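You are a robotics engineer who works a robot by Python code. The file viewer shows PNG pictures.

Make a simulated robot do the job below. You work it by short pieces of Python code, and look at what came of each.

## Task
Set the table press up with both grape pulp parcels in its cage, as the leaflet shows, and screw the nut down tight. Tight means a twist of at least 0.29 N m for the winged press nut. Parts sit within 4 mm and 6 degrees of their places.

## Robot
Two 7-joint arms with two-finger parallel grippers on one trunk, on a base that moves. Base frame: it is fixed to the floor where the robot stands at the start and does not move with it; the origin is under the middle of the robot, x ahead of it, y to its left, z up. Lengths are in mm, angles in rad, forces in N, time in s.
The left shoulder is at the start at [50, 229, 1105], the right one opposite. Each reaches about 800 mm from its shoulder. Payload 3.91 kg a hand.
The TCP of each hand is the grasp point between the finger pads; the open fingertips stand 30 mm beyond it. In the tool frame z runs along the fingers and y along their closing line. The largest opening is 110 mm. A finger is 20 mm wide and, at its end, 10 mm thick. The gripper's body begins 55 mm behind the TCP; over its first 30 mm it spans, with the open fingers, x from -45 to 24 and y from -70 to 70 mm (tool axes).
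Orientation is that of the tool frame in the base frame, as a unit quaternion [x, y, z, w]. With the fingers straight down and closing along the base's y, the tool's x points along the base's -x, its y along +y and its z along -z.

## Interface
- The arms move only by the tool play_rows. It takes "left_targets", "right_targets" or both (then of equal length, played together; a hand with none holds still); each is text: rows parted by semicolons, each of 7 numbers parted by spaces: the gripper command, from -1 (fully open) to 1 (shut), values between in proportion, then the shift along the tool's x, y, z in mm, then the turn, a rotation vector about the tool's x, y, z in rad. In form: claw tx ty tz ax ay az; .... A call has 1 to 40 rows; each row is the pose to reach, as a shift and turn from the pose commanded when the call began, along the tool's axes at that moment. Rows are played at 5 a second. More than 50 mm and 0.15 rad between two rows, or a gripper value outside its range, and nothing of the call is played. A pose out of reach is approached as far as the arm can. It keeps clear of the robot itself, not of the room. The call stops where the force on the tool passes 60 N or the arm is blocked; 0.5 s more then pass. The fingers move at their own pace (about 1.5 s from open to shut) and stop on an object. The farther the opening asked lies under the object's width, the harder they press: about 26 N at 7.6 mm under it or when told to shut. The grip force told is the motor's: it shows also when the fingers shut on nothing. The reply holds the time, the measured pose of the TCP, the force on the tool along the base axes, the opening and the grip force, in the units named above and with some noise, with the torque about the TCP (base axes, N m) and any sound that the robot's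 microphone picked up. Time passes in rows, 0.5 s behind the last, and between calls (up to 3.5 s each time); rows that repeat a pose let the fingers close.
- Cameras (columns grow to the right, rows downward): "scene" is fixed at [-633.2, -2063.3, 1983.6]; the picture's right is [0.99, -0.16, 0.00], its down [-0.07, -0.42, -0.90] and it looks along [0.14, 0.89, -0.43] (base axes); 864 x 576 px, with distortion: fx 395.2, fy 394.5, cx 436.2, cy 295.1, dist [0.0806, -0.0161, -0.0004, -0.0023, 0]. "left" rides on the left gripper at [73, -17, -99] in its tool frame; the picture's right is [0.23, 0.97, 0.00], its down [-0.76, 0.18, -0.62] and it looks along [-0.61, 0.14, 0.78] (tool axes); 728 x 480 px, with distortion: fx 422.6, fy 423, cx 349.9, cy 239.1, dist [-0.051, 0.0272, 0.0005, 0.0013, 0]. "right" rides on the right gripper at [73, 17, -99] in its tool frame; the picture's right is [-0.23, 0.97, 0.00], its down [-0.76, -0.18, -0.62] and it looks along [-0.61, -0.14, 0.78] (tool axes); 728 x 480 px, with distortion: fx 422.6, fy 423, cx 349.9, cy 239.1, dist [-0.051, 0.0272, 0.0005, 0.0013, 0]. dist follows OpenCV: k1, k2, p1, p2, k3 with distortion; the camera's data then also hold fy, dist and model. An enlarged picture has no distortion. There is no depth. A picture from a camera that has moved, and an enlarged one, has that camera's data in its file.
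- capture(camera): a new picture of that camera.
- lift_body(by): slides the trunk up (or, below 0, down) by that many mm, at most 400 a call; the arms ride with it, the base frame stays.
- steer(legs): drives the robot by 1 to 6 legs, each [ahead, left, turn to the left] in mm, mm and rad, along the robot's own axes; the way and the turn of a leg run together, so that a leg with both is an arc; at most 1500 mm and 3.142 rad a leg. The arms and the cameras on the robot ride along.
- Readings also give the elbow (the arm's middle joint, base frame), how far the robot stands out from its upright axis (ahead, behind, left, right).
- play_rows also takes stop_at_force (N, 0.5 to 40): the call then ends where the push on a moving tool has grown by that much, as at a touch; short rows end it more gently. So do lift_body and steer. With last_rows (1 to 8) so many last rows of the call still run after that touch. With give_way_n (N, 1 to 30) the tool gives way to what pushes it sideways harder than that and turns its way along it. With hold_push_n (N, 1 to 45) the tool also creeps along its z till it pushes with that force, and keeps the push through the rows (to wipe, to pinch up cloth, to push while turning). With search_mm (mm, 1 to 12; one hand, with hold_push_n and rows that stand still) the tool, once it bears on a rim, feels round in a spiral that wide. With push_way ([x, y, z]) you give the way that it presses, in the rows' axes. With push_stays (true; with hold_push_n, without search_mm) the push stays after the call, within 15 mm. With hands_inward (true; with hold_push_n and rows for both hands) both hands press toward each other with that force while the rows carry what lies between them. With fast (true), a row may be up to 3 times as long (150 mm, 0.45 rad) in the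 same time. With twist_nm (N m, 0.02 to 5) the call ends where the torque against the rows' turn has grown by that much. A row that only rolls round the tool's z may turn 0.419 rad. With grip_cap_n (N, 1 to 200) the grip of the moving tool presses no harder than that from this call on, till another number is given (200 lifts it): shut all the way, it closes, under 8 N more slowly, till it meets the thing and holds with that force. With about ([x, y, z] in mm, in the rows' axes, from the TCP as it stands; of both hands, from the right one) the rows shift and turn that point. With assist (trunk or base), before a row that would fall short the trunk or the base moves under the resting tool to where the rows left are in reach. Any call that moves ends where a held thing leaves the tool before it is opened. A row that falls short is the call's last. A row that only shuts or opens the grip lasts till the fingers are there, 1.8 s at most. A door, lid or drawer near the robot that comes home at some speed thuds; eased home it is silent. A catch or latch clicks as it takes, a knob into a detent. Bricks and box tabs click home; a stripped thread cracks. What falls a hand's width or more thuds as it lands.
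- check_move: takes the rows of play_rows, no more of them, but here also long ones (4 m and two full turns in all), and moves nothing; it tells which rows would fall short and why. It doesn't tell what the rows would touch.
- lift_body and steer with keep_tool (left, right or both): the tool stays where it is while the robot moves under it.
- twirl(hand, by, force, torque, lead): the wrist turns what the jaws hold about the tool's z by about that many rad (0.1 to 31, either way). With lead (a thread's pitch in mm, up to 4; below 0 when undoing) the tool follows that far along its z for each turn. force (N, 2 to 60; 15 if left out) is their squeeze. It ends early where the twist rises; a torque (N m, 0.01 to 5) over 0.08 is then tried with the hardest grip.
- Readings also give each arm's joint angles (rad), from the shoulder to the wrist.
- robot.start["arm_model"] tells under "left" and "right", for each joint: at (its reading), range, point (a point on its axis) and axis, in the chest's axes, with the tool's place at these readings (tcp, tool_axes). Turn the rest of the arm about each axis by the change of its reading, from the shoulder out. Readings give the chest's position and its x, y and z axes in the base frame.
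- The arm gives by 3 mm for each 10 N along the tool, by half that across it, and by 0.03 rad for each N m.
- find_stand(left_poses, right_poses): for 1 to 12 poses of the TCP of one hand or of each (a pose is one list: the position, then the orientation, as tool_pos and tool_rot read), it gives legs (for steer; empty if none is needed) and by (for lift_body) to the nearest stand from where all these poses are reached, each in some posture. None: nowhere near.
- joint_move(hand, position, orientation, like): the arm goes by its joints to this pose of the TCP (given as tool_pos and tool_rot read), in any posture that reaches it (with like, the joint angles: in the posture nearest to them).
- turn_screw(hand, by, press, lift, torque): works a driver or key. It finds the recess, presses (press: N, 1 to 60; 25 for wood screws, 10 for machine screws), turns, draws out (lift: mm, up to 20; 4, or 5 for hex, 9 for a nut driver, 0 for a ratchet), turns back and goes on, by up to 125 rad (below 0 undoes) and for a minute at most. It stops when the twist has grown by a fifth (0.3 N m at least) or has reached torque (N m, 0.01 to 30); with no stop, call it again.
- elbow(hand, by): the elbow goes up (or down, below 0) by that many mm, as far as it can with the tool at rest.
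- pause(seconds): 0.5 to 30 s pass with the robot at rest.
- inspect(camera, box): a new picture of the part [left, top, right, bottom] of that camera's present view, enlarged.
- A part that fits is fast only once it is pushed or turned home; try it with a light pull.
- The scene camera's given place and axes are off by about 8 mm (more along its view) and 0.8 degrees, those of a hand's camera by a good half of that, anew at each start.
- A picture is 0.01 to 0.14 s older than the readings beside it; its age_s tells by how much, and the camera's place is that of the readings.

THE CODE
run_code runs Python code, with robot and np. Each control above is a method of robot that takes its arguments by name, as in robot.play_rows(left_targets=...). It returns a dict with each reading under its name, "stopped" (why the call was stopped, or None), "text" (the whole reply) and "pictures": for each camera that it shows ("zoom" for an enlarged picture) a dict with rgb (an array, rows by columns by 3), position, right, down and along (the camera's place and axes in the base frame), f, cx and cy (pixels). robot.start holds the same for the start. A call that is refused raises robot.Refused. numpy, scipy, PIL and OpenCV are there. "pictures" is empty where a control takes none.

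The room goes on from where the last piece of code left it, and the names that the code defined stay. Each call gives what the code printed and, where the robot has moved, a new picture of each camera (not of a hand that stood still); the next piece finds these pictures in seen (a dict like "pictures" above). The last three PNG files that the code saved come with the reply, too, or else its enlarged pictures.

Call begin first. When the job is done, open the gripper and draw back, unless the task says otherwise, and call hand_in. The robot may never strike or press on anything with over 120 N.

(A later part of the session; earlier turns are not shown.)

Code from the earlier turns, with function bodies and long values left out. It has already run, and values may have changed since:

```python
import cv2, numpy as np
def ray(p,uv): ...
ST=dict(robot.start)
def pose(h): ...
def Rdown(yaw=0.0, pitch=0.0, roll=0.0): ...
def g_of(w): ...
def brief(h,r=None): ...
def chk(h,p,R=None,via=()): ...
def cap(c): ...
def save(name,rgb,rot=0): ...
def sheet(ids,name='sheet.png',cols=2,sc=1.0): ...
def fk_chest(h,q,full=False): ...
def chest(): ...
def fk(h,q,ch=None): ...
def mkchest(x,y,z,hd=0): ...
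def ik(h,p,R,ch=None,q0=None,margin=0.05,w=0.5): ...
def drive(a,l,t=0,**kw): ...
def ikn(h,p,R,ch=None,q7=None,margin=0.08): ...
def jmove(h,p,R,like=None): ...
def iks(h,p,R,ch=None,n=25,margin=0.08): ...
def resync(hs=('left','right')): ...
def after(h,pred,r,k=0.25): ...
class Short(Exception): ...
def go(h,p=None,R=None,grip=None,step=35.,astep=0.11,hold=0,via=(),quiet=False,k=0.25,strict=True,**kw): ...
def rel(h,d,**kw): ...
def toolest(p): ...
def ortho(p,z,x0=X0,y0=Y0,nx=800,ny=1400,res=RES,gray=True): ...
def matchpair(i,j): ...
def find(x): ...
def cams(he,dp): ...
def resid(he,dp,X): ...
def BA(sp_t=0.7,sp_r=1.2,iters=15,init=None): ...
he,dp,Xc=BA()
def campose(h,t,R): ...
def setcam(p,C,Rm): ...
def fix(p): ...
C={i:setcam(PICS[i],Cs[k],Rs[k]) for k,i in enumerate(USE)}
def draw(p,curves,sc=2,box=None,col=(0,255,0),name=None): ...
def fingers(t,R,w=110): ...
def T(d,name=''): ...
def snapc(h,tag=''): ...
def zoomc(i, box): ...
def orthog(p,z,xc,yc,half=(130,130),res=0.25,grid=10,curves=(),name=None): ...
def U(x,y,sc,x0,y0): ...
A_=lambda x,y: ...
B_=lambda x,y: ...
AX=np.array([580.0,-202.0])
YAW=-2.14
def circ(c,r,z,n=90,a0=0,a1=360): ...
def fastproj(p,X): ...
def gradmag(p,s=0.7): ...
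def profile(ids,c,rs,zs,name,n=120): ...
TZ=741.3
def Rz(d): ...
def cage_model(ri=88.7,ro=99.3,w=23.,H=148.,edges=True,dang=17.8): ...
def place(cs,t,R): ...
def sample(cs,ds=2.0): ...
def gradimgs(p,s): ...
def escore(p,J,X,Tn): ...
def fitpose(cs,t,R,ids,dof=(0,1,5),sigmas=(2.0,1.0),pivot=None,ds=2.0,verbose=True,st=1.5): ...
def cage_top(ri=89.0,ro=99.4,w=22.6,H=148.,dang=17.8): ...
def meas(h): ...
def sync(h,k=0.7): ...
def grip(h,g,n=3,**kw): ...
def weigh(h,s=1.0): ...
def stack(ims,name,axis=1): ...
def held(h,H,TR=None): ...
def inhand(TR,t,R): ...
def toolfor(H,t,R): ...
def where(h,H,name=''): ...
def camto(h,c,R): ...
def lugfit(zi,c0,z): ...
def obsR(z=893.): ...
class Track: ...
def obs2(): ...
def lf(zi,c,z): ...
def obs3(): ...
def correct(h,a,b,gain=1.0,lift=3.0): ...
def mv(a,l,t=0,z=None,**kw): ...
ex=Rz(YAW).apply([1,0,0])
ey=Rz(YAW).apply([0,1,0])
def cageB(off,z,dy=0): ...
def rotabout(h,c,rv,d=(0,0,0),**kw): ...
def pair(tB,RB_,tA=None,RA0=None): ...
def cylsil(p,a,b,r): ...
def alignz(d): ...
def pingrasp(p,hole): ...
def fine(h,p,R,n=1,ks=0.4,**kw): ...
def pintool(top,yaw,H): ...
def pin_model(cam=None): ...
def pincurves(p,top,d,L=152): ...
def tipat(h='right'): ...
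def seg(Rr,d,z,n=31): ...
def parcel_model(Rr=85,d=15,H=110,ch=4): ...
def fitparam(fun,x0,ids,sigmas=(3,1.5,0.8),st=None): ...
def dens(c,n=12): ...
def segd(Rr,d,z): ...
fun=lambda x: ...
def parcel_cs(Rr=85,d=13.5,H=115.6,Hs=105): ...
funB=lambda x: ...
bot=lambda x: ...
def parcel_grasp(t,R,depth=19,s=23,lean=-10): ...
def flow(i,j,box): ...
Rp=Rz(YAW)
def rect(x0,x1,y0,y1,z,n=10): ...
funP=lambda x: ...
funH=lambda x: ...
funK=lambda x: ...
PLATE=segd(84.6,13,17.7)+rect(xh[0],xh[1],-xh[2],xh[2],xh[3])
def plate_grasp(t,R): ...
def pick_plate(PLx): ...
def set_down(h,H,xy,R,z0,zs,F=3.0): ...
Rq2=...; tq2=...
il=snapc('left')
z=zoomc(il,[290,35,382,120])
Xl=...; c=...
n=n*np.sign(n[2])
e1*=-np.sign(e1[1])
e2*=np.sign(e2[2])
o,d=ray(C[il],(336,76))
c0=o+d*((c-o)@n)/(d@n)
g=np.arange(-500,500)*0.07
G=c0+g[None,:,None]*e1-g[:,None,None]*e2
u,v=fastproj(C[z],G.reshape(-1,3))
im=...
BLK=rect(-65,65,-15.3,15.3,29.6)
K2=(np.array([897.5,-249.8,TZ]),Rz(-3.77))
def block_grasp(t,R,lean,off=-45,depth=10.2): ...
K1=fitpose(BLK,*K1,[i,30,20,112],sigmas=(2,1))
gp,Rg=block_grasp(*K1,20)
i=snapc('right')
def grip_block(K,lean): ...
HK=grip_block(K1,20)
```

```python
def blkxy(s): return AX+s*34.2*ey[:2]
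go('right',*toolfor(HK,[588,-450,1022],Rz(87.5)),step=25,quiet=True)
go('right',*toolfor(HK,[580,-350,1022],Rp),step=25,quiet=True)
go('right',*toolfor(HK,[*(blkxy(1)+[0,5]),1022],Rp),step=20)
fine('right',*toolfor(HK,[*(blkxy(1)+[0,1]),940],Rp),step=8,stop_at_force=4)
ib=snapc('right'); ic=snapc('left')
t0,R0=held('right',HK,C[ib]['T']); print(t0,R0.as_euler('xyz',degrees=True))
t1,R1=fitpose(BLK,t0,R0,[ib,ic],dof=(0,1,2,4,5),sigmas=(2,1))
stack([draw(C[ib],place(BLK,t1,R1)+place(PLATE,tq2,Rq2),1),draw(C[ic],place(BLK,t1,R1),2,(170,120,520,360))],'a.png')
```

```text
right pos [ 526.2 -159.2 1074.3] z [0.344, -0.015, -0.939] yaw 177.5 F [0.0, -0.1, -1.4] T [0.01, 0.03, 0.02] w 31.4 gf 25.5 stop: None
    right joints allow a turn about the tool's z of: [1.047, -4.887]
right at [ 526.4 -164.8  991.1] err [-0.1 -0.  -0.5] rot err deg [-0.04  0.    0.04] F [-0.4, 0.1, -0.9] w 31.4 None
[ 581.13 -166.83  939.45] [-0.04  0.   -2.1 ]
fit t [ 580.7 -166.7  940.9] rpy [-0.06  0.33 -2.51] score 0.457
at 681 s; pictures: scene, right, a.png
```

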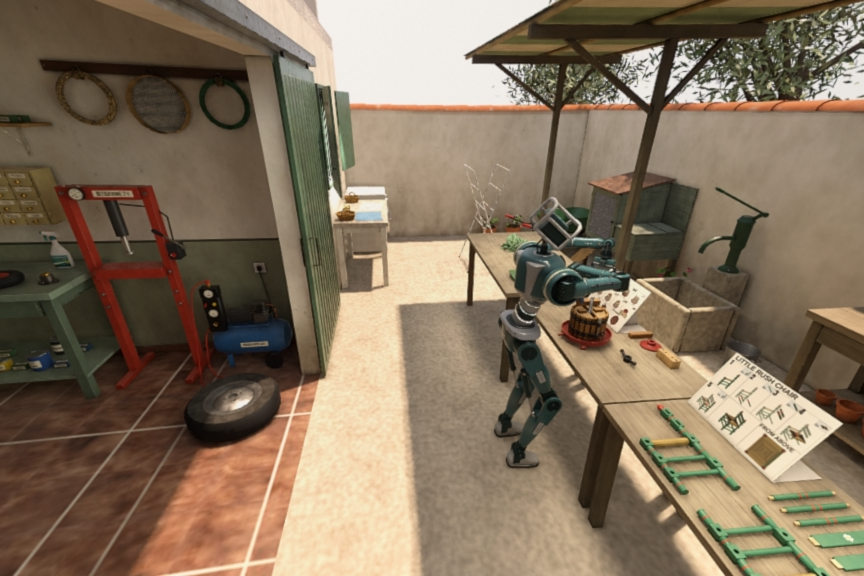

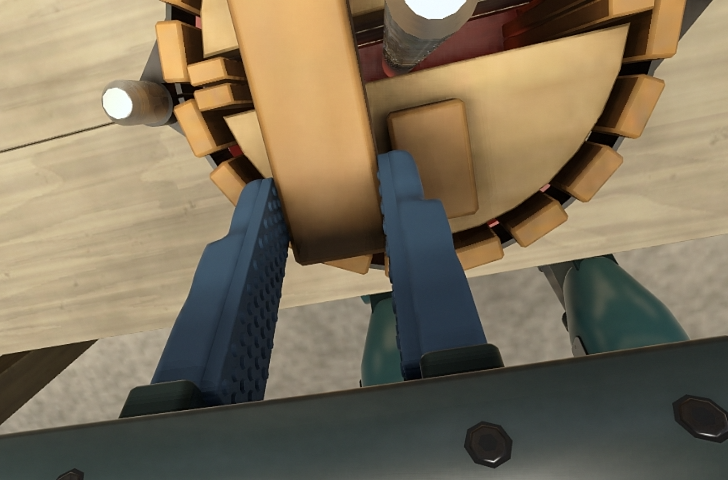

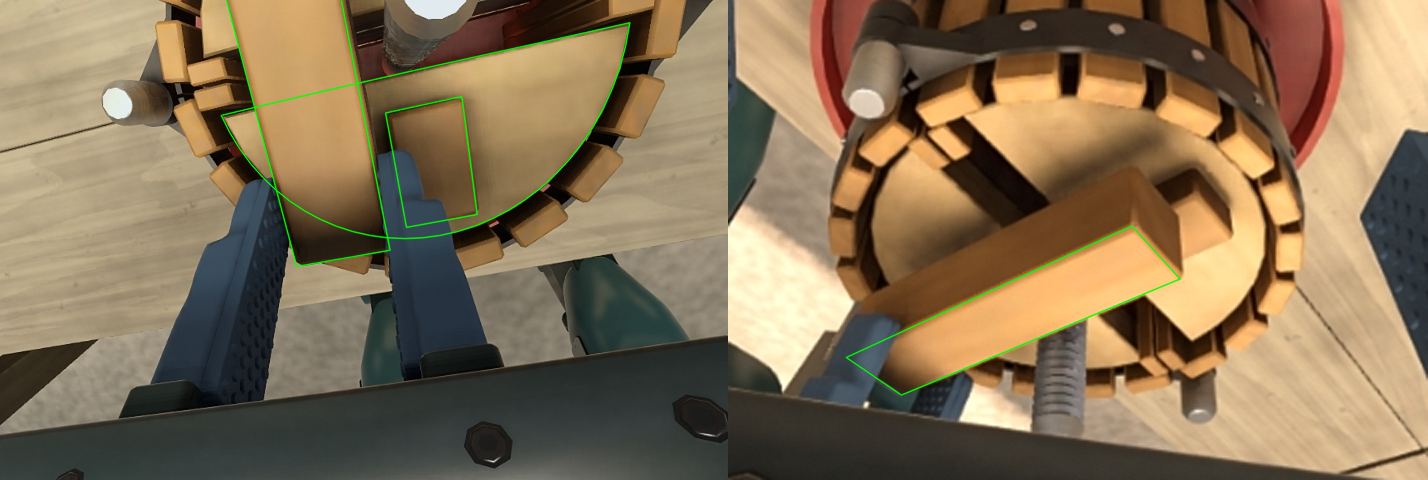

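```python
xy=AX+34.7*ey[:2]+[0.3,0]
ok=set_down('right',HK,xy,Rz(YAW+0.5),933,910.5); print(ok)
if ok:
    grip('right',g_of(41),n=4)
    rel('right',[-8,0,35],step=8,stop_at_force=5)
    go('right',[530,-170,1080],None,step=25,hold=2); ib=snapc('right'); ic=snapc('left')
    tk1,Rk1=fitpose(BLK,np.r_[xy,911],Rp,[ib,ic],dof=(0,1,2,5),sigmas=(2,1)); print('along, across',(tk1[:2]-AX)@ex[:2],(tk1[:2]-AX)@ey[:2])
    stack([draw(C[ib],place(BLK,tk1,Rk1),1),draw(C[ic],place(BLK,tk1,Rk1),2,(170,120,520,360))],'a.png')
```

```text
right at [ 527.9 -165.1  985.7] err [1.1 0.7 1. ] rot err deg [0.02 0.05 0.04] F [-0.3, -0.5, -0.7] w 31.4 None
 part at [ 582.7 -166.6  934. ] rpy [ 0.02  0.05 -1.6 ]
right at [ 527.8 -164.3  966.6] err [ 1.   1.5 -0.5] rot err deg [0.01 0.09 0.04] F [-0.5, -0.6, -1.3] w 31.4 None
 part at [ 582.5 -165.8  914.9] rpy [ 0.    0.09 -1.6 ]
right pos [ 527.5 -167.   963.7] z [0.347, -0.009, -0.938] yaw 178.4 F [0.2, -0.4, -0.1] T [-0.04, 0.02, -0.01] w 31.4 gf 26.2 stop: stopped in row 8 (right hand): the force on the tool changed by as much as was asked; the commanded pose now lies on the row's line, as far along as the tool got
    right joints allow a turn about the tool's z of: [1.396, -5.061] | stopped in row 8 (right hand): the force on the tool changed by as much as was asked; the commanded pose now lies on the row's line, as far along as the tool got
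 part at [ 582.2 -168.2  911.6] rpy [ 0.07 -0.3  -1.55]
right mean F [0.29, 0.46, -0.02] T [0.02, 0.0, 0.03]
True
right pos [ 526.5 -167.7  962.8] z [0.339, -0.004, -0.941] yaw 178.5 F [-0.1, 0.0, 0.5] T [-0.01, -0.02, 0.03] w 41.1 gf 0.0 stop: None
    right joints allow a turn about the tool's z of: [1.396, -5.061]
right pos [ 519.3 -168.5  998.2] z [0.339, -0.004, -0.941] yaw 178.5 F [-0.3, -0.1, 0.1] T [0.01, 0.02, 0.04] w 41.1 gf 0.0 stop: None
    right joints allow a turn about the tool's z of: [1.222, -5.061]
right pos [ 527.7 -169.2 1080.8] z [0.335, -0.004, -0.942] yaw 178.5 F [0.3, 0.3, 0.2] T [-0.01, -0.02, -0.02] w 41.1 gf 0.1 stop: None
    right joints allow a turn about the tool's z of: [1.047, -4.887]
fit t [ 580.8 -168.7  912.6] rpy [ 0.    0.   -1.85] score 0.535
along, across -0.47632896490417964 33.293112363278446
at 691 s; pictures: scene, right, a.png
```

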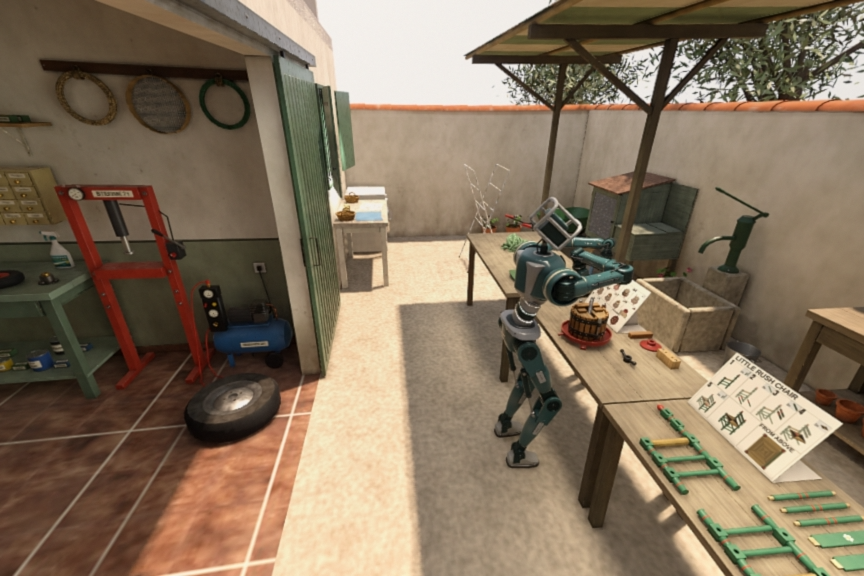

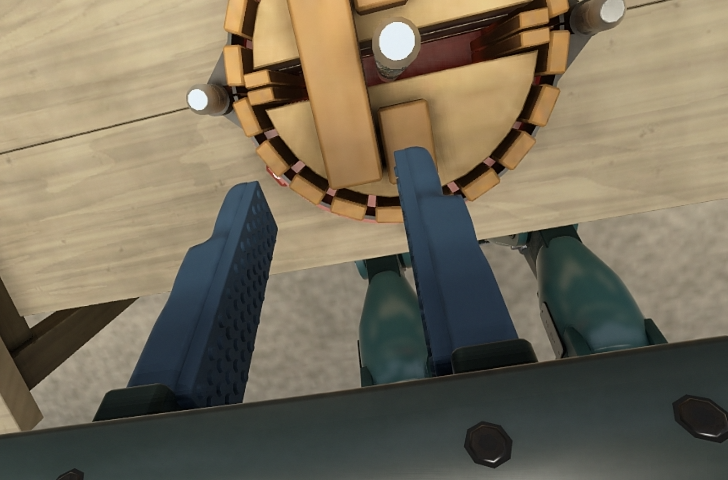

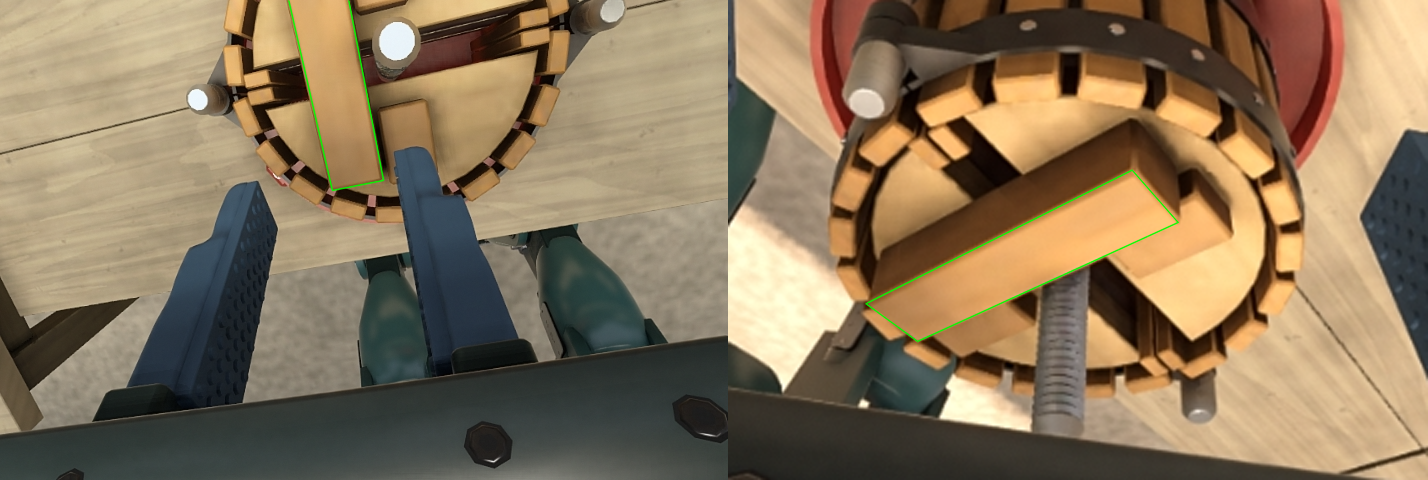

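```python
def press_pts():
    P=[np.c_[np.full(12,580),np.full(12,-202),np.linspace(900,1003,12)]]
    P+=[circ(AX,102,919,60),circ(AX,70,942,30),np.array([[576,-327,932],[584,-77,932]])]
    return np.vstack(P)
def segdist(P,a,b):
    d=b-a; t=np.clip((P-a)@d/(d@d),0,1); return np.linalg.norm(P-a-t[:,None]*d,axis=1).min()
def clear(h,q,ch=None):
    p,R,pts=fk(h,q,ch); P=press_pts()
    return round(segdist(P,pts[3],pts[5])-45),round(segdist(P,pts[5],pts[5]+R.apply([0,0,90]))-52)
gp,Rg=block_grasp(*K2,25); print(gp)
for y,z,hd in[(-271,1150,0),(-200,1170,0),(-150,1170,0),(-200,1130,0),(-230,1170,10)]:
    ch=mkchest(190,y,z,hd); q,e=ikn('right',gp,Rg,ch); print(y,z,hd,q,round(e,1),fk('right',q,ch)[2][3],clear('right',q,ch))
print(ST['right_joint angles'],ST['chest position'])
```

```text
[ 839.95 -246.01  792.52]
-271 1150 0 [ 1.29 -0.32 -2.    0.28 -1.66  0.9   0.84] 0.0 [ 515.53 -386.48 1062.16] (35, 42)
-200 1170 0 [ 1.33 -0.03 -1.99  0.66 -1.79  0.85  0.99] 0.0 [ 538.84 -401.95 1089.49] (41, 42)
-150 1170 0 [ 1.36  0.13 -1.98  0.82 -1.84  0.83  1.  ] 0.0 [ 541.01 -399.75 1095.98] (42, 42)
-200 1130 0 [ 1.42  0.03 -1.97  0.8  -1.8   0.92  1.04] 0.0 [ 545.86 -420.09 1076.26] (41, 42)
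-230 1170 10 [ 1.38  0.21 -2.01  0.94 -1.91  0.88  1.25] 0.0 [ 582.48 -439.65 1103.89] (47, 42)
[1.684, -0.077, -1.511, 1.834, -1.773, 1.709, 1.913] [189.3, -271.4, 1214.9]
at 691 s; pictures: none, as the robot has not moved
```

```python
import inspect as _i
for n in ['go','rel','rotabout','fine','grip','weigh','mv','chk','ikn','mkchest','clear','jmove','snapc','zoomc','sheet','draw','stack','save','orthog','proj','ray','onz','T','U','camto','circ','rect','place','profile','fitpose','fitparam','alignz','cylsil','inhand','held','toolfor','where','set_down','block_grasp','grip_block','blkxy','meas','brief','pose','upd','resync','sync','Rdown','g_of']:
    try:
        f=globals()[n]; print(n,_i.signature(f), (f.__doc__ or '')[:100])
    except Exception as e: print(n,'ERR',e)
print(brief() if callable(brief) else '')
print(list(ST.keys()))
print(len(C))
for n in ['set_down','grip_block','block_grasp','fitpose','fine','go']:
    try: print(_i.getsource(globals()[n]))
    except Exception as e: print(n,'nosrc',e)
```

```text
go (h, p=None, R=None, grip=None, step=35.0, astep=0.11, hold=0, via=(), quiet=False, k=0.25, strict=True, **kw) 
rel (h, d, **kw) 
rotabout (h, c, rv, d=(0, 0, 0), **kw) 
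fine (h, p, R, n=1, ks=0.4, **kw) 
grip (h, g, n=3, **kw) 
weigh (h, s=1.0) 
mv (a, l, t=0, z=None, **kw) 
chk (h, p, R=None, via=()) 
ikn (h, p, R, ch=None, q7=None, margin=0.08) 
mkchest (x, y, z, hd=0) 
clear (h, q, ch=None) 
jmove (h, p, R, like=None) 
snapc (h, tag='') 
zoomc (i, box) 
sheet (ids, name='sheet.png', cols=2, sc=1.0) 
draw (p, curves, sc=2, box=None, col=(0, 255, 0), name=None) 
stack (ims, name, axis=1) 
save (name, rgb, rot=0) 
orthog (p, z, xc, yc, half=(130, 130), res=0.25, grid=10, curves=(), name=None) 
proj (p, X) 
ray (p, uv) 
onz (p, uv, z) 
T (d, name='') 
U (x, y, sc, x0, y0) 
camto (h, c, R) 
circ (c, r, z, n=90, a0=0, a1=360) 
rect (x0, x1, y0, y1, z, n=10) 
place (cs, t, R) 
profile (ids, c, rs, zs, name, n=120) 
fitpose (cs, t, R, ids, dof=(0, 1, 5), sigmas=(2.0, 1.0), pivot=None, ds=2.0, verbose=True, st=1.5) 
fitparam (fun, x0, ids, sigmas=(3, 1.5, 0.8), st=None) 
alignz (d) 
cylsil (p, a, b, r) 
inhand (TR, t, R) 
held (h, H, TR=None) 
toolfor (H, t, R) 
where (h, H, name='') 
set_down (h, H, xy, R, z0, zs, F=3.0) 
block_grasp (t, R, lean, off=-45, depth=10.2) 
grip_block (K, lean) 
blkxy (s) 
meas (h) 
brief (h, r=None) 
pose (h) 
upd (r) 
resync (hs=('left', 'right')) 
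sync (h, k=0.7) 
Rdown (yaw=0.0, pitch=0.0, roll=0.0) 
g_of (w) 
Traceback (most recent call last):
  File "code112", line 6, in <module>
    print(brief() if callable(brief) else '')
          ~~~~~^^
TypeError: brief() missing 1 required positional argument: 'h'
at 691 s; pictures: none, as the robot has not moved
```

```python
import dis
print(list(ST.keys()))
for h in ['left','right']:
    print(pose(h)); 
print(len(C))
print({k:(v if not isinstance(v,dict) else list(v.keys())) for k,v in ST.items() if k not in ('text','pictures')})
print(K2, block_grasp(*K2,25))
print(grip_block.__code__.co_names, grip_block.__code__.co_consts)
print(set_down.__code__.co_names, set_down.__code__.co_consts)
print(blkxy(1),blkxy(-1))
```

```text
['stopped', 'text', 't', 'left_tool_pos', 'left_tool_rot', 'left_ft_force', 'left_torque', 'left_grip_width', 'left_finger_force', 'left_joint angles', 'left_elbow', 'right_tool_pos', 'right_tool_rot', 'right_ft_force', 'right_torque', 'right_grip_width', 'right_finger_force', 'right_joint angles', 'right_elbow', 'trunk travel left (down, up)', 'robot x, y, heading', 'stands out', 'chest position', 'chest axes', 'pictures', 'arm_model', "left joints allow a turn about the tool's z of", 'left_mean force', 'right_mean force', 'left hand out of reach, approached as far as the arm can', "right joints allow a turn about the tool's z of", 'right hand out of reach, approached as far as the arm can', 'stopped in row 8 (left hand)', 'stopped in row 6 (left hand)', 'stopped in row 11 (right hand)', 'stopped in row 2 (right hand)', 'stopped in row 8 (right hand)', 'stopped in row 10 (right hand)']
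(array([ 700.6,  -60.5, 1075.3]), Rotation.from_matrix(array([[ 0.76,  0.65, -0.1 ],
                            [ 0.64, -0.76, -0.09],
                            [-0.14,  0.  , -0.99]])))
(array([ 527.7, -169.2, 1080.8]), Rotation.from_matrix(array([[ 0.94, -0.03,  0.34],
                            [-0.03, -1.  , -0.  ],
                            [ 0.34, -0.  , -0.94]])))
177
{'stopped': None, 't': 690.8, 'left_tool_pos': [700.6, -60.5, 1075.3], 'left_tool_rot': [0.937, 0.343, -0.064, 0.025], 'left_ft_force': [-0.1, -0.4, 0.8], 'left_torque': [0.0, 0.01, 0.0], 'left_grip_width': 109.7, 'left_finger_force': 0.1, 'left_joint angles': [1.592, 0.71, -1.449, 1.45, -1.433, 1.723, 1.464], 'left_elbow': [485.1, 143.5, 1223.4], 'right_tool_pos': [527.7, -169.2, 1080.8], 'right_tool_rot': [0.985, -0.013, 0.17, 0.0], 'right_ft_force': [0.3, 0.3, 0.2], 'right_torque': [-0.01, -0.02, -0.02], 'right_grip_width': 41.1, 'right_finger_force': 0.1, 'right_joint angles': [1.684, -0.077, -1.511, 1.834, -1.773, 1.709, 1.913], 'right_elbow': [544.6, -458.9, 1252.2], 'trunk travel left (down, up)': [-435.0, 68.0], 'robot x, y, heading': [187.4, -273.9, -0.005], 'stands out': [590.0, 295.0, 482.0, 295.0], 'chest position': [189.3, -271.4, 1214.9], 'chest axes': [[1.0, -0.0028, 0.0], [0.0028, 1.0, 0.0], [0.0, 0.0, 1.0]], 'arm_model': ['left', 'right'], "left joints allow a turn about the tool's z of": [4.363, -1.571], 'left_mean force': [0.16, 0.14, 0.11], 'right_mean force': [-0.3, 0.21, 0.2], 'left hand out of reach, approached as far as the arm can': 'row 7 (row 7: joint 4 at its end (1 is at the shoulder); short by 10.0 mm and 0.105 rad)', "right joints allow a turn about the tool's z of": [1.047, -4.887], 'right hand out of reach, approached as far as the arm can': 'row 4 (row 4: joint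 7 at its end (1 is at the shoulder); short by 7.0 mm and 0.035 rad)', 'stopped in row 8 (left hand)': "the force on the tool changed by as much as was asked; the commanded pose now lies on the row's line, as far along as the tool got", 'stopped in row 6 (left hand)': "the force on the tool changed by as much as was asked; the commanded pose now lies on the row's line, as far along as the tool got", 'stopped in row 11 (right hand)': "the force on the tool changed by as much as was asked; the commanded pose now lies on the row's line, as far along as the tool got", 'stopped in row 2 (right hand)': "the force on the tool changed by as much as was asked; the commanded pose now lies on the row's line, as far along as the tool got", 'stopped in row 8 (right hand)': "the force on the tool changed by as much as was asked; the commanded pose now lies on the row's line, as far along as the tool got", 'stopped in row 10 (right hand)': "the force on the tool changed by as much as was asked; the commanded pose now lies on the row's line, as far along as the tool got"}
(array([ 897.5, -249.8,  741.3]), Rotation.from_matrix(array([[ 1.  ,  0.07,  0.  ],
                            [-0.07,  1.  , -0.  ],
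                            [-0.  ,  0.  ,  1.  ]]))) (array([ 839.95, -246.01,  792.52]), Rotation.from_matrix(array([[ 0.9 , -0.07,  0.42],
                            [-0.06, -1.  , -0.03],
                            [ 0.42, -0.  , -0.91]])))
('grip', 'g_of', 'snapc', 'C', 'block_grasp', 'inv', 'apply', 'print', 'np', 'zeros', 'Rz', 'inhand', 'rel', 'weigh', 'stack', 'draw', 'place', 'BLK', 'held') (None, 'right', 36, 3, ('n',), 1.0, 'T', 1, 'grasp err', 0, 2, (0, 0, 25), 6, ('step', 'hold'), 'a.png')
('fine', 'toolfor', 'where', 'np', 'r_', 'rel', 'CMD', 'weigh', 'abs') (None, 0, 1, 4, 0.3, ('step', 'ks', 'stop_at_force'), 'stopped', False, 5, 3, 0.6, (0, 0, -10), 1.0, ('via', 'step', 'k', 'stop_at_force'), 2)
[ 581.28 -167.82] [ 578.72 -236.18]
at 691 s; pictures: none, as the robot has not moved
```

```python
go('left',np.array([640,40,1130.]),Rdown(220,0))
go('right',np.array([560,-300,1130.]),Rdown(178.5,0),via=[(np.array([540,-200,1130.]),Rdown(178.5,-10))] if False else ())
gp,gR=block_grasp(*K2,25)
for by,tz in [(-200,1170),(-180,1170),(-180,1150),(-150,1170),(-180,1190)]:
    ch=mkchest(190,by,tz)
    for dz in (0,80,200):
        try:
            q=ikn('right',gp+[0,0,dz],gR,ch)
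            print(by,tz,dz,None if q is None else (np.round(q[0] if isinstance(q,tuple) else q,2), ))
        except Exception as e: print(by,tz,dz,'ERR',e)
```

```text
left pos [ 640.7   38.8 1129.6] z [0.002, 0.001, -1.0] yaw -139.9 F [0.6, -1.2, -1.0] T [0.04, 0.04, 0.0] w 109.7 gf 0.0 stop: None
    left joints allow a turn about the tool's z of: [4.363, -1.571]
right pos [ 558.8 -299.9 1130.4] z [0.002, -0.002, -1.0] yaw 178.7 F [-0.9, -0.1, 0.4] T [-0.01, 0.01, 0.0] w 41.1 gf 0.1 stop: None
    right joints allow a turn about the tool's z of: [2.269, -4.538]
-200 1170 0 (array([ 1.33, -0.03, -1.99,  0.66, -1.79,  0.85,  0.99]),)
-200 1170 80 (array([ 1.5 ,  0.07, -1.94,  0.9 , -1.79,  0.98,  1.06]),)
-200 1170 200 (array([ 1.71,  0.13, -1.86,  1.01, -1.68,  1.16,  1.01]),)
-180 1170 0 (array([ 1.35,  0.04, -1.99,  0.74, -1.81,  0.84,  1.01]),)
-180 1170 80 (array([ 1.51,  0.13, -1.94,  0.95, -1.8 ,  0.97,  1.05]),)
-180 1170 200 (array([ 1.71,  0.19, -1.86,  1.06, -1.69,  1.16,  1.01]),)
-180 1150 0 (array([ 1.39,  0.07, -1.98,  0.81, -1.82,  0.87,  1.03]),)
-180 1150 80 (array([ 1.54,  0.15, -1.93,  0.99, -1.79,  1.01,  1.05]),)
-180 1150 200 (array([ 1.74,  0.19, -1.85,  1.06, -1.67,  1.19,  0.99]),)
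-150 1170 0 (array([ 1.36,  0.13, -1.98,  0.82, -1.84,  0.83,  1.  ]),)
-150 1170 80 (array([ 1.51,  0.22, -1.93,  1.02, -1.82,  0.96,  1.04]),)
-150 1170 200 (array([ 1.71,  0.27, -1.86,  1.12, -1.7 ,  1.15,  0.99]),)
-180 1190 0 (array([ 1.3 ,  0.  , -2.  ,  0.65, -1.8 ,  0.8 ,  0.97]),)
-180 1190 80 (array([ 1.47,  0.11, -1.95,  0.91, -1.81,  0.94,  1.05]),)
-180 1190 200 (array([ 1.68,  0.18, -1.87,  1.06, -1.71,  1.13,  1.02]),)
at 693 s; pictures: scene, right, left
```

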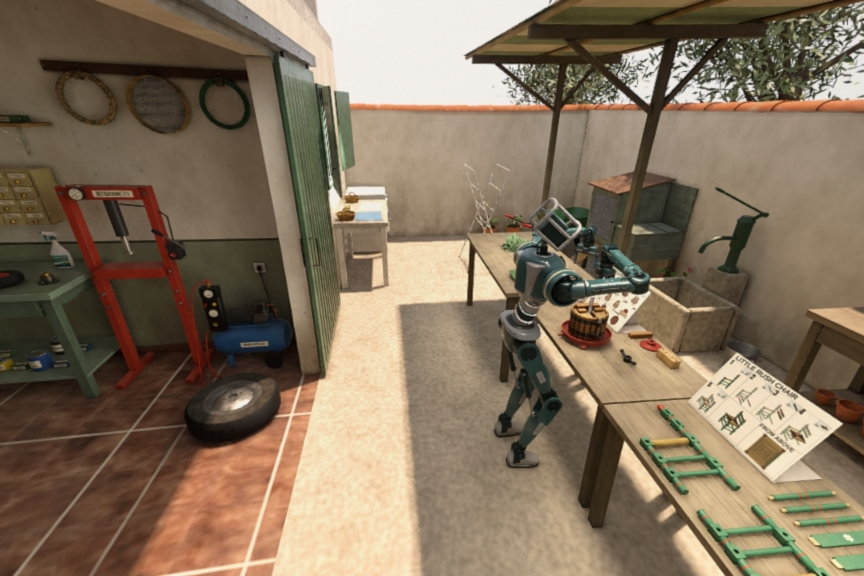

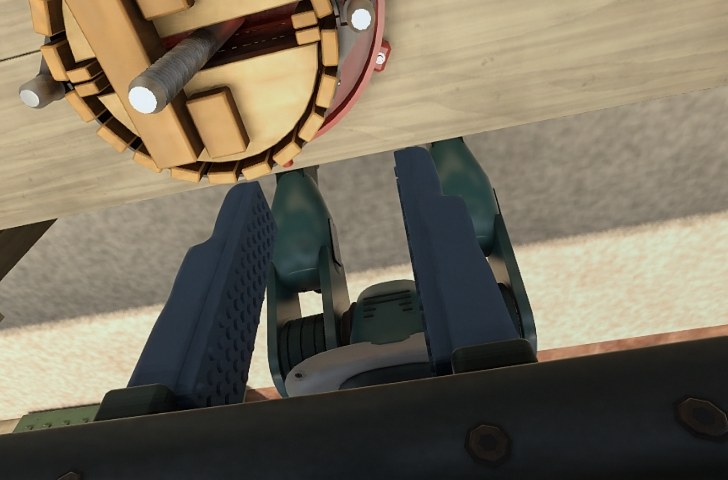

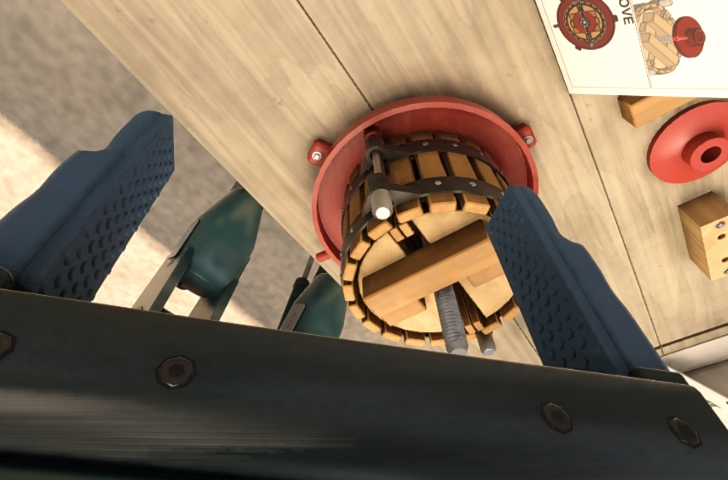

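```python
mv(0,100,0,z=1170)
print(ST['robot x, y, heading'],ST['chest position'])
print(pose('right')[0],pose('left')[0])
gp,gR=block_grasp(*K2,25)
print(chk('right',gp+[-20,0,220],gR))
```

```text
dt 1.60 [189.2, -174.9, -0.002] [189.7, -172.0, 1212.1] [518.0, 295.0, 552.0, 379.0] None
trunk [189.5, -172.0, 1172.3] None
left pos [ 641.2  137.5 1087.4] z [0.001, 0.003, -1.0] yaw -139.9 F [-0.5, -0.5, -0.3] T [0.0, 0.0, 0.01] w 109.7 gf 0.0 stop: None
right pos [ 558.2 -201.3 1087.9] z [0.004, -0.004, -1.0] yaw 178.6 F [0.1, 0.1, -0.7] T [-0.01, 0.02, -0.04] w 41.1 gf 0.0 stop: None
[189.2, -174.6, -0.002] [189.5, -172.0, 1172.3]
[ 558.2 -201.3 1087.9] [ 641.2  137.5 1087.4]
every row is in reach
{'stopped': None, 'text': 'every row is in reach', 'every row is in reach': '', 'pictures': {}}
at 696 s; pictures: scene, right, left
```

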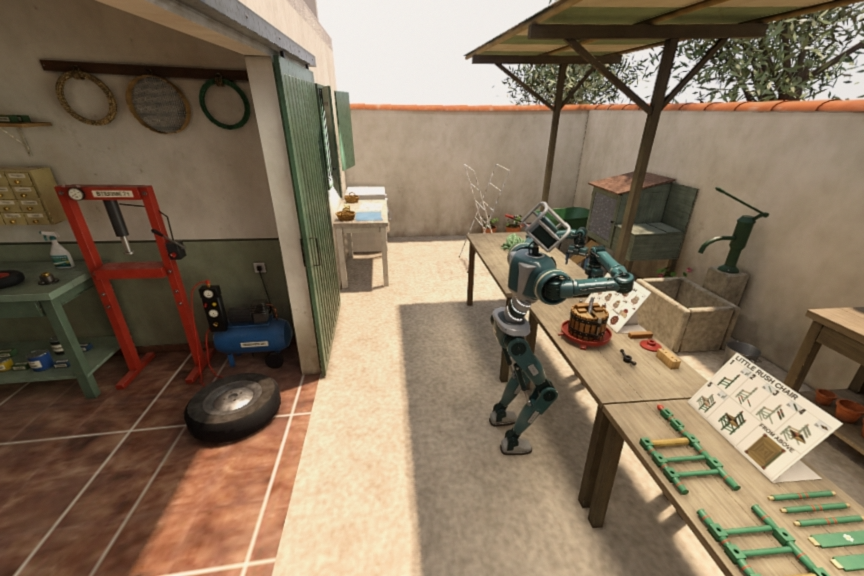

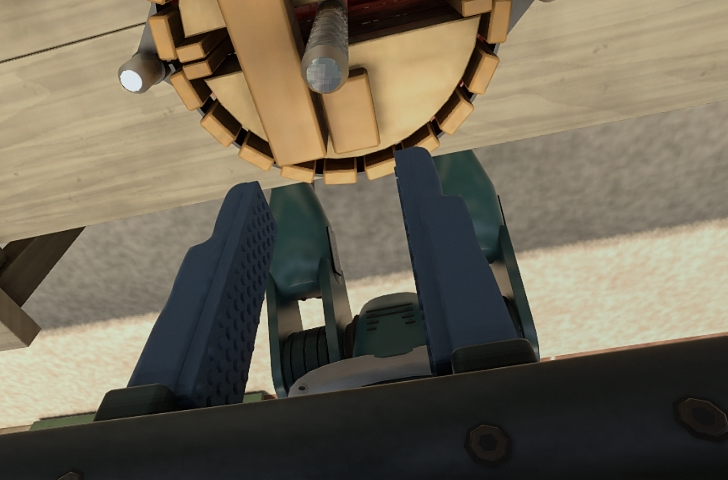

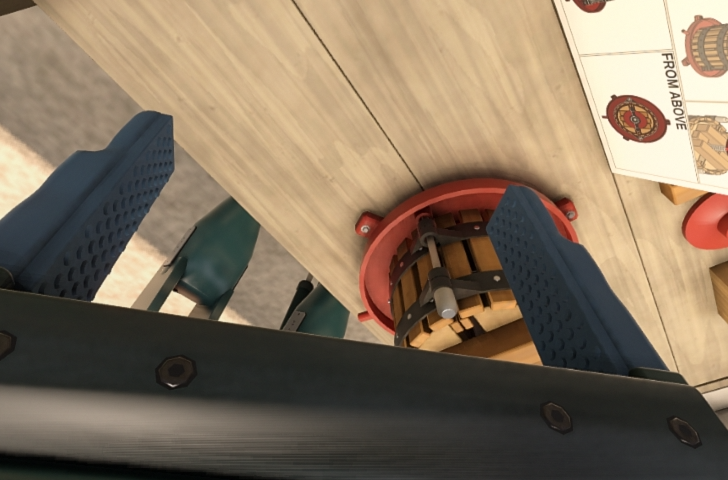

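```python
go('right',np.array([790,-250,1085.]),gR)
print(ST['right_joint angles'],ST['right_elbow'])
print(clear('right',np.array(ST['right_joint angles'])))
for dz in (200,140,80,40,0):
    q=ikn('right',gp+[0,0,dz],gR)
    q=q[0] if isinstance(q,tuple) else q
    print(dz,np.round(q,2),clear('right',q))
```

```text
right pos [ 795.  -249.7 1086.7] z [0.418, -0.025, -0.908] yaw 176.4 F [-0.7, 0.0, 0.1] T [0.0, 0.0, -0.03] w 41.1 gf 0.2 stop: None
    right joints allow a turn about the tool's z of: [1.92, -4.014]
[1.717, 0.323, -1.52, 1.302, -1.836, 1.484, 1.044] [537.3, -481.0, 1217.1]
(235, 197)
200 [ 1.71  0.2  -1.86  1.07 -1.69  1.15  1.  ] (187, 151)
140 [ 1.61  0.19 -1.9   1.04 -1.76  1.06  1.03] (151, 107)
80 [ 1.5   0.15 -1.94  0.96 -1.8   0.97  1.04] (104, 75)
40 [ 1.43  0.11 -1.96  0.87 -1.82  0.9   1.03] (72, 58)
0 [ 1.34  0.05 -1.99  0.74 -1.81  0.83  1.  ] (42, 42)
at 698 s; pictures: scene, right
```

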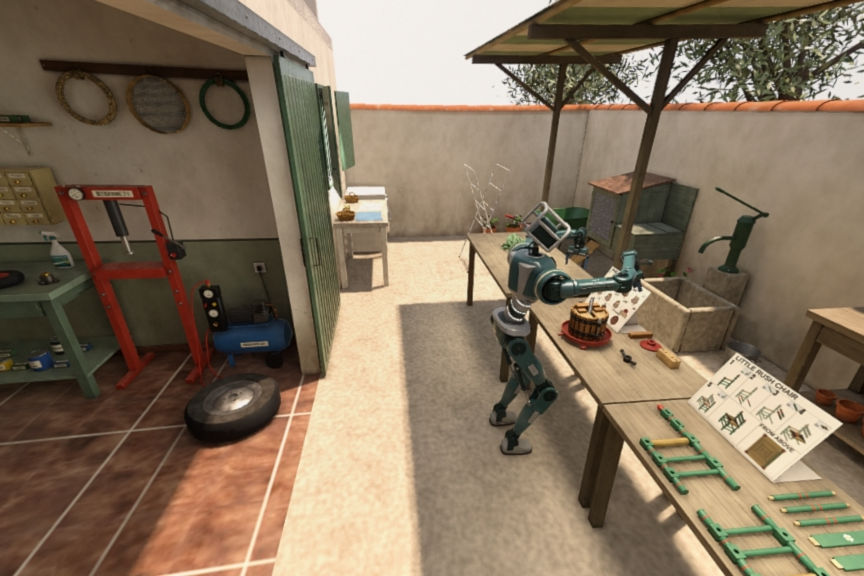

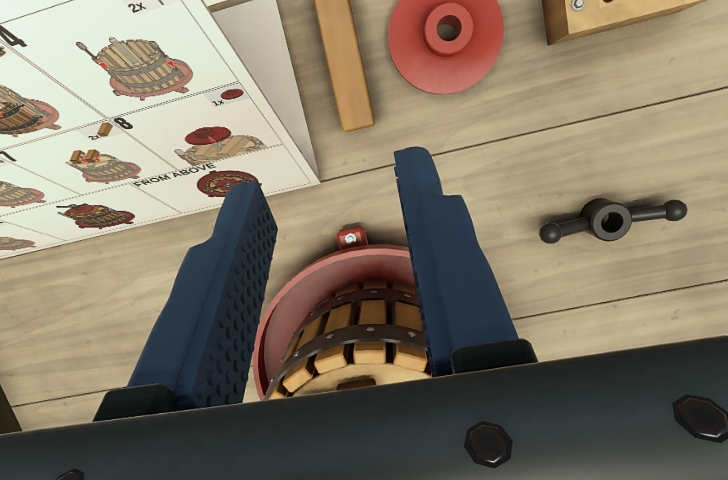

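```python
iA=snapc('right')
go('right',gp+[0,0,160],gR,grip=g_of(50))
iB=snapc('right')
go('right',gp+[0,0,80],gR,step=15)
iC=snapc('right')
print(iA,iB,iC,clear('right',np.array(ST['right_joint angles'])))
res=fitpose(BLK,K2[0],K2[1],[iA,iB,iC],dof=(0,1,5),sigmas=(3,1.5,0.8))
print(res)
K2n=(res[0],res[1])
stack([draw(C[i],place(BLK,*K2n),1) for i in (iB,iC)],'a.png')
```

```text
right pos [ 840.8 -245.7  951.4] z [0.418, -0.027, -0.908] yaw 176.4 F [-0.4, 0.2, 0.7] T [0.02, -0.01, 0.0] w 50.5 gf 0.0 stop: None
    right joints allow a turn about the tool's z of: [2.094, -4.014]
right pos [ 840.4 -247.   872.5] z [0.418, -0.027, -0.908] yaw 176.4 F [0.6, -0.2, -0.4] T [-0.01, 0.0, 0.01] w 50.5 gf 0.0 stop: None
    right joints allow a turn about the tool's z of: [2.094, -4.014]
184 185 186 (100, 76)
fit t [ 896.  -249.1  741.3] rpy [ 0.    0.   -3.18] score 0.443
(array([ 895.99, -249.05,  741.3 ]), Rotation.from_matrix(array([[ 1.  ,  0.06,  0.  ],
                            [-0.06,  1.  , -0.  ],
                            [-0.  ,  0.  ,  1.  ]])))
at 701 s; pictures: scene, right, a.png
```

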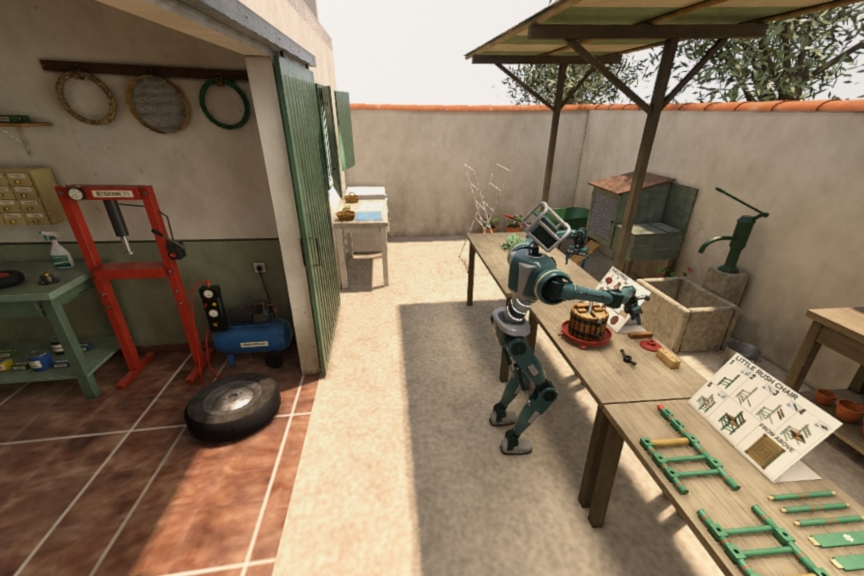

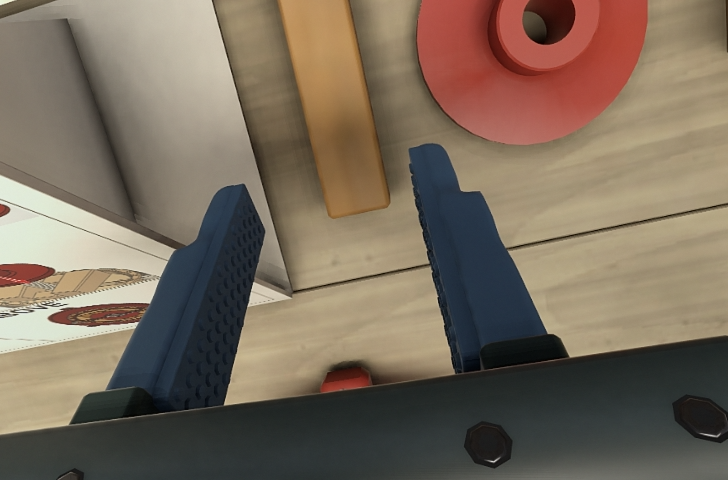

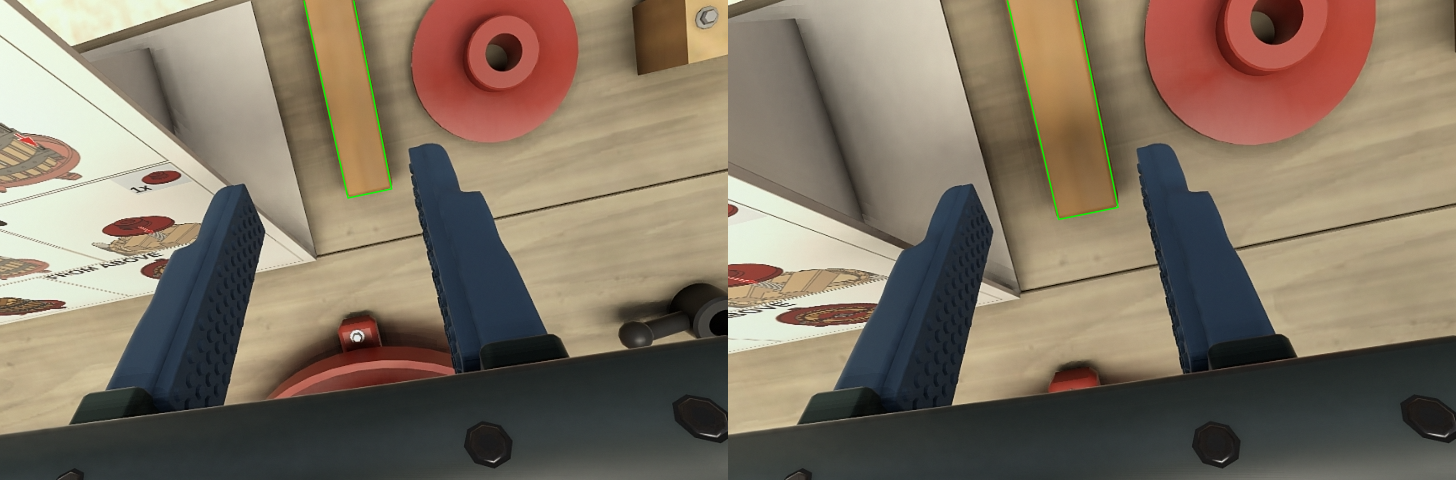

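```python
K2=K2n
gp,gR=block_grasp(*K2,25)
print(gp)
r=fine('right',gp+[0,0,35],gR,step=5,stop_at_force=4)
print(ST['stopped'],clear('right',np.array(ST['right_joint angles'])))
iD=snapc('right')
if not ST['stopped']:
    r=fine('right',gp,gR,step=4,stop_at_force=4)
    print(ST['stopped'],clear('right',np.array(ST['right_joint angles'])))
iE=snapc('right')
stack([draw(C[i],place(BLK,*K2),1) for i in (iD,iE)],'a.png')
```

```text
[ 838.4  -245.85  792.52]
right at [ 838.5 -244.3  827.6] err [0.1 1.5 0.1] rot err deg [ 0.06 -0.36 -0.14] F [0.0, 0.2, 0.0] w 50.5 None
None (63, 54)
right at [ 838.7 -246.2  792.6] err [ 0.3 -0.3  0.1] rot err deg [ 0.03 -0.37 -0.12] F [-0.1, 0.6, -0.7] w 50.5 None
None (36, 39)
at 706 s; pictures: scene, right, a.png
```

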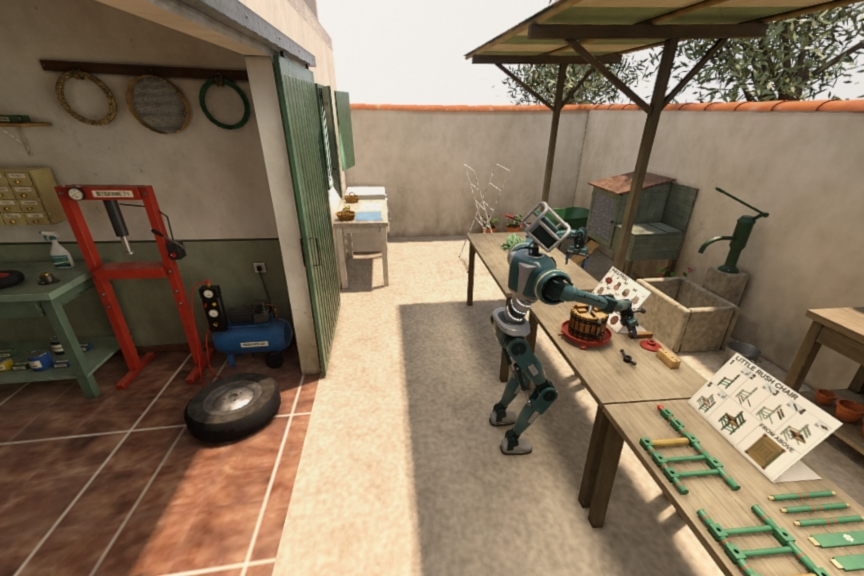

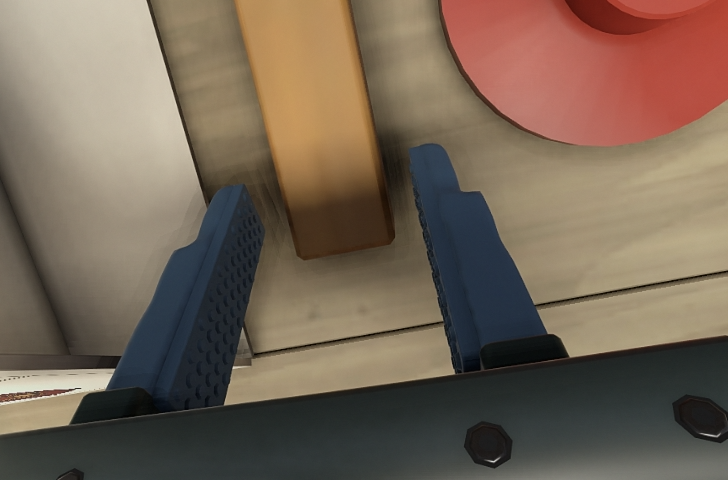

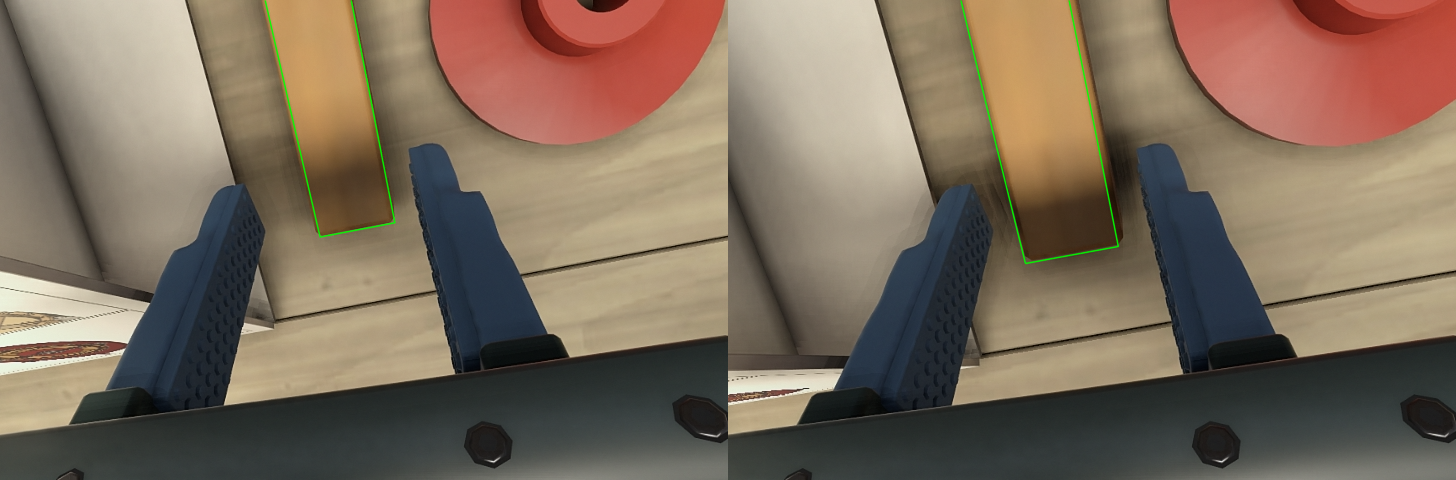

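```python
HK=grip_block(K2,25)
where('right',HK,'block2')
```

```text
right pos [ 839.2 -247.1  789.9] z [0.427, -0.024, -0.904] yaw 176.7 F [-0.1, 0.1, -0.2] T [-0.02, 0.03, -0.02] w 36.2 gf 0.1 stop: None
    right joints allow a turn about the tool's z of: [2.094, -4.014]
right pos [ 838.6 -245.3  793. ] z [0.427, -0.026, -0.904] yaw 176.6 F [-0.3, -0.9, 0.6] T [-0.02, 0.0, -0.03] w 31.4 gf 26.1 stop: None
    right joints allow a turn about the tool's z of: [2.094, -4.014]
grasp err [ 0.04 -0.04  0.35]
right pos [ 839.4 -245.4  816.9] z [0.425, -0.022, -0.905] yaw 176.9 F [-0.5, -0.2, -1.2] T [0.01, 0.09, 0.01] w 31.4 gf 25.9 stop: None
    right joints allow a turn about the tool's z of: [2.094, -4.014]
right mean F [0.03, 0.01, -0.81] T [-0.01, 0.04, 0.01]
block2 part at [ 897.8 -248.8  765.4] rpy [ 0.06 -0.18 -3.18]
at 711 s; pictures: scene, right, a.png
```

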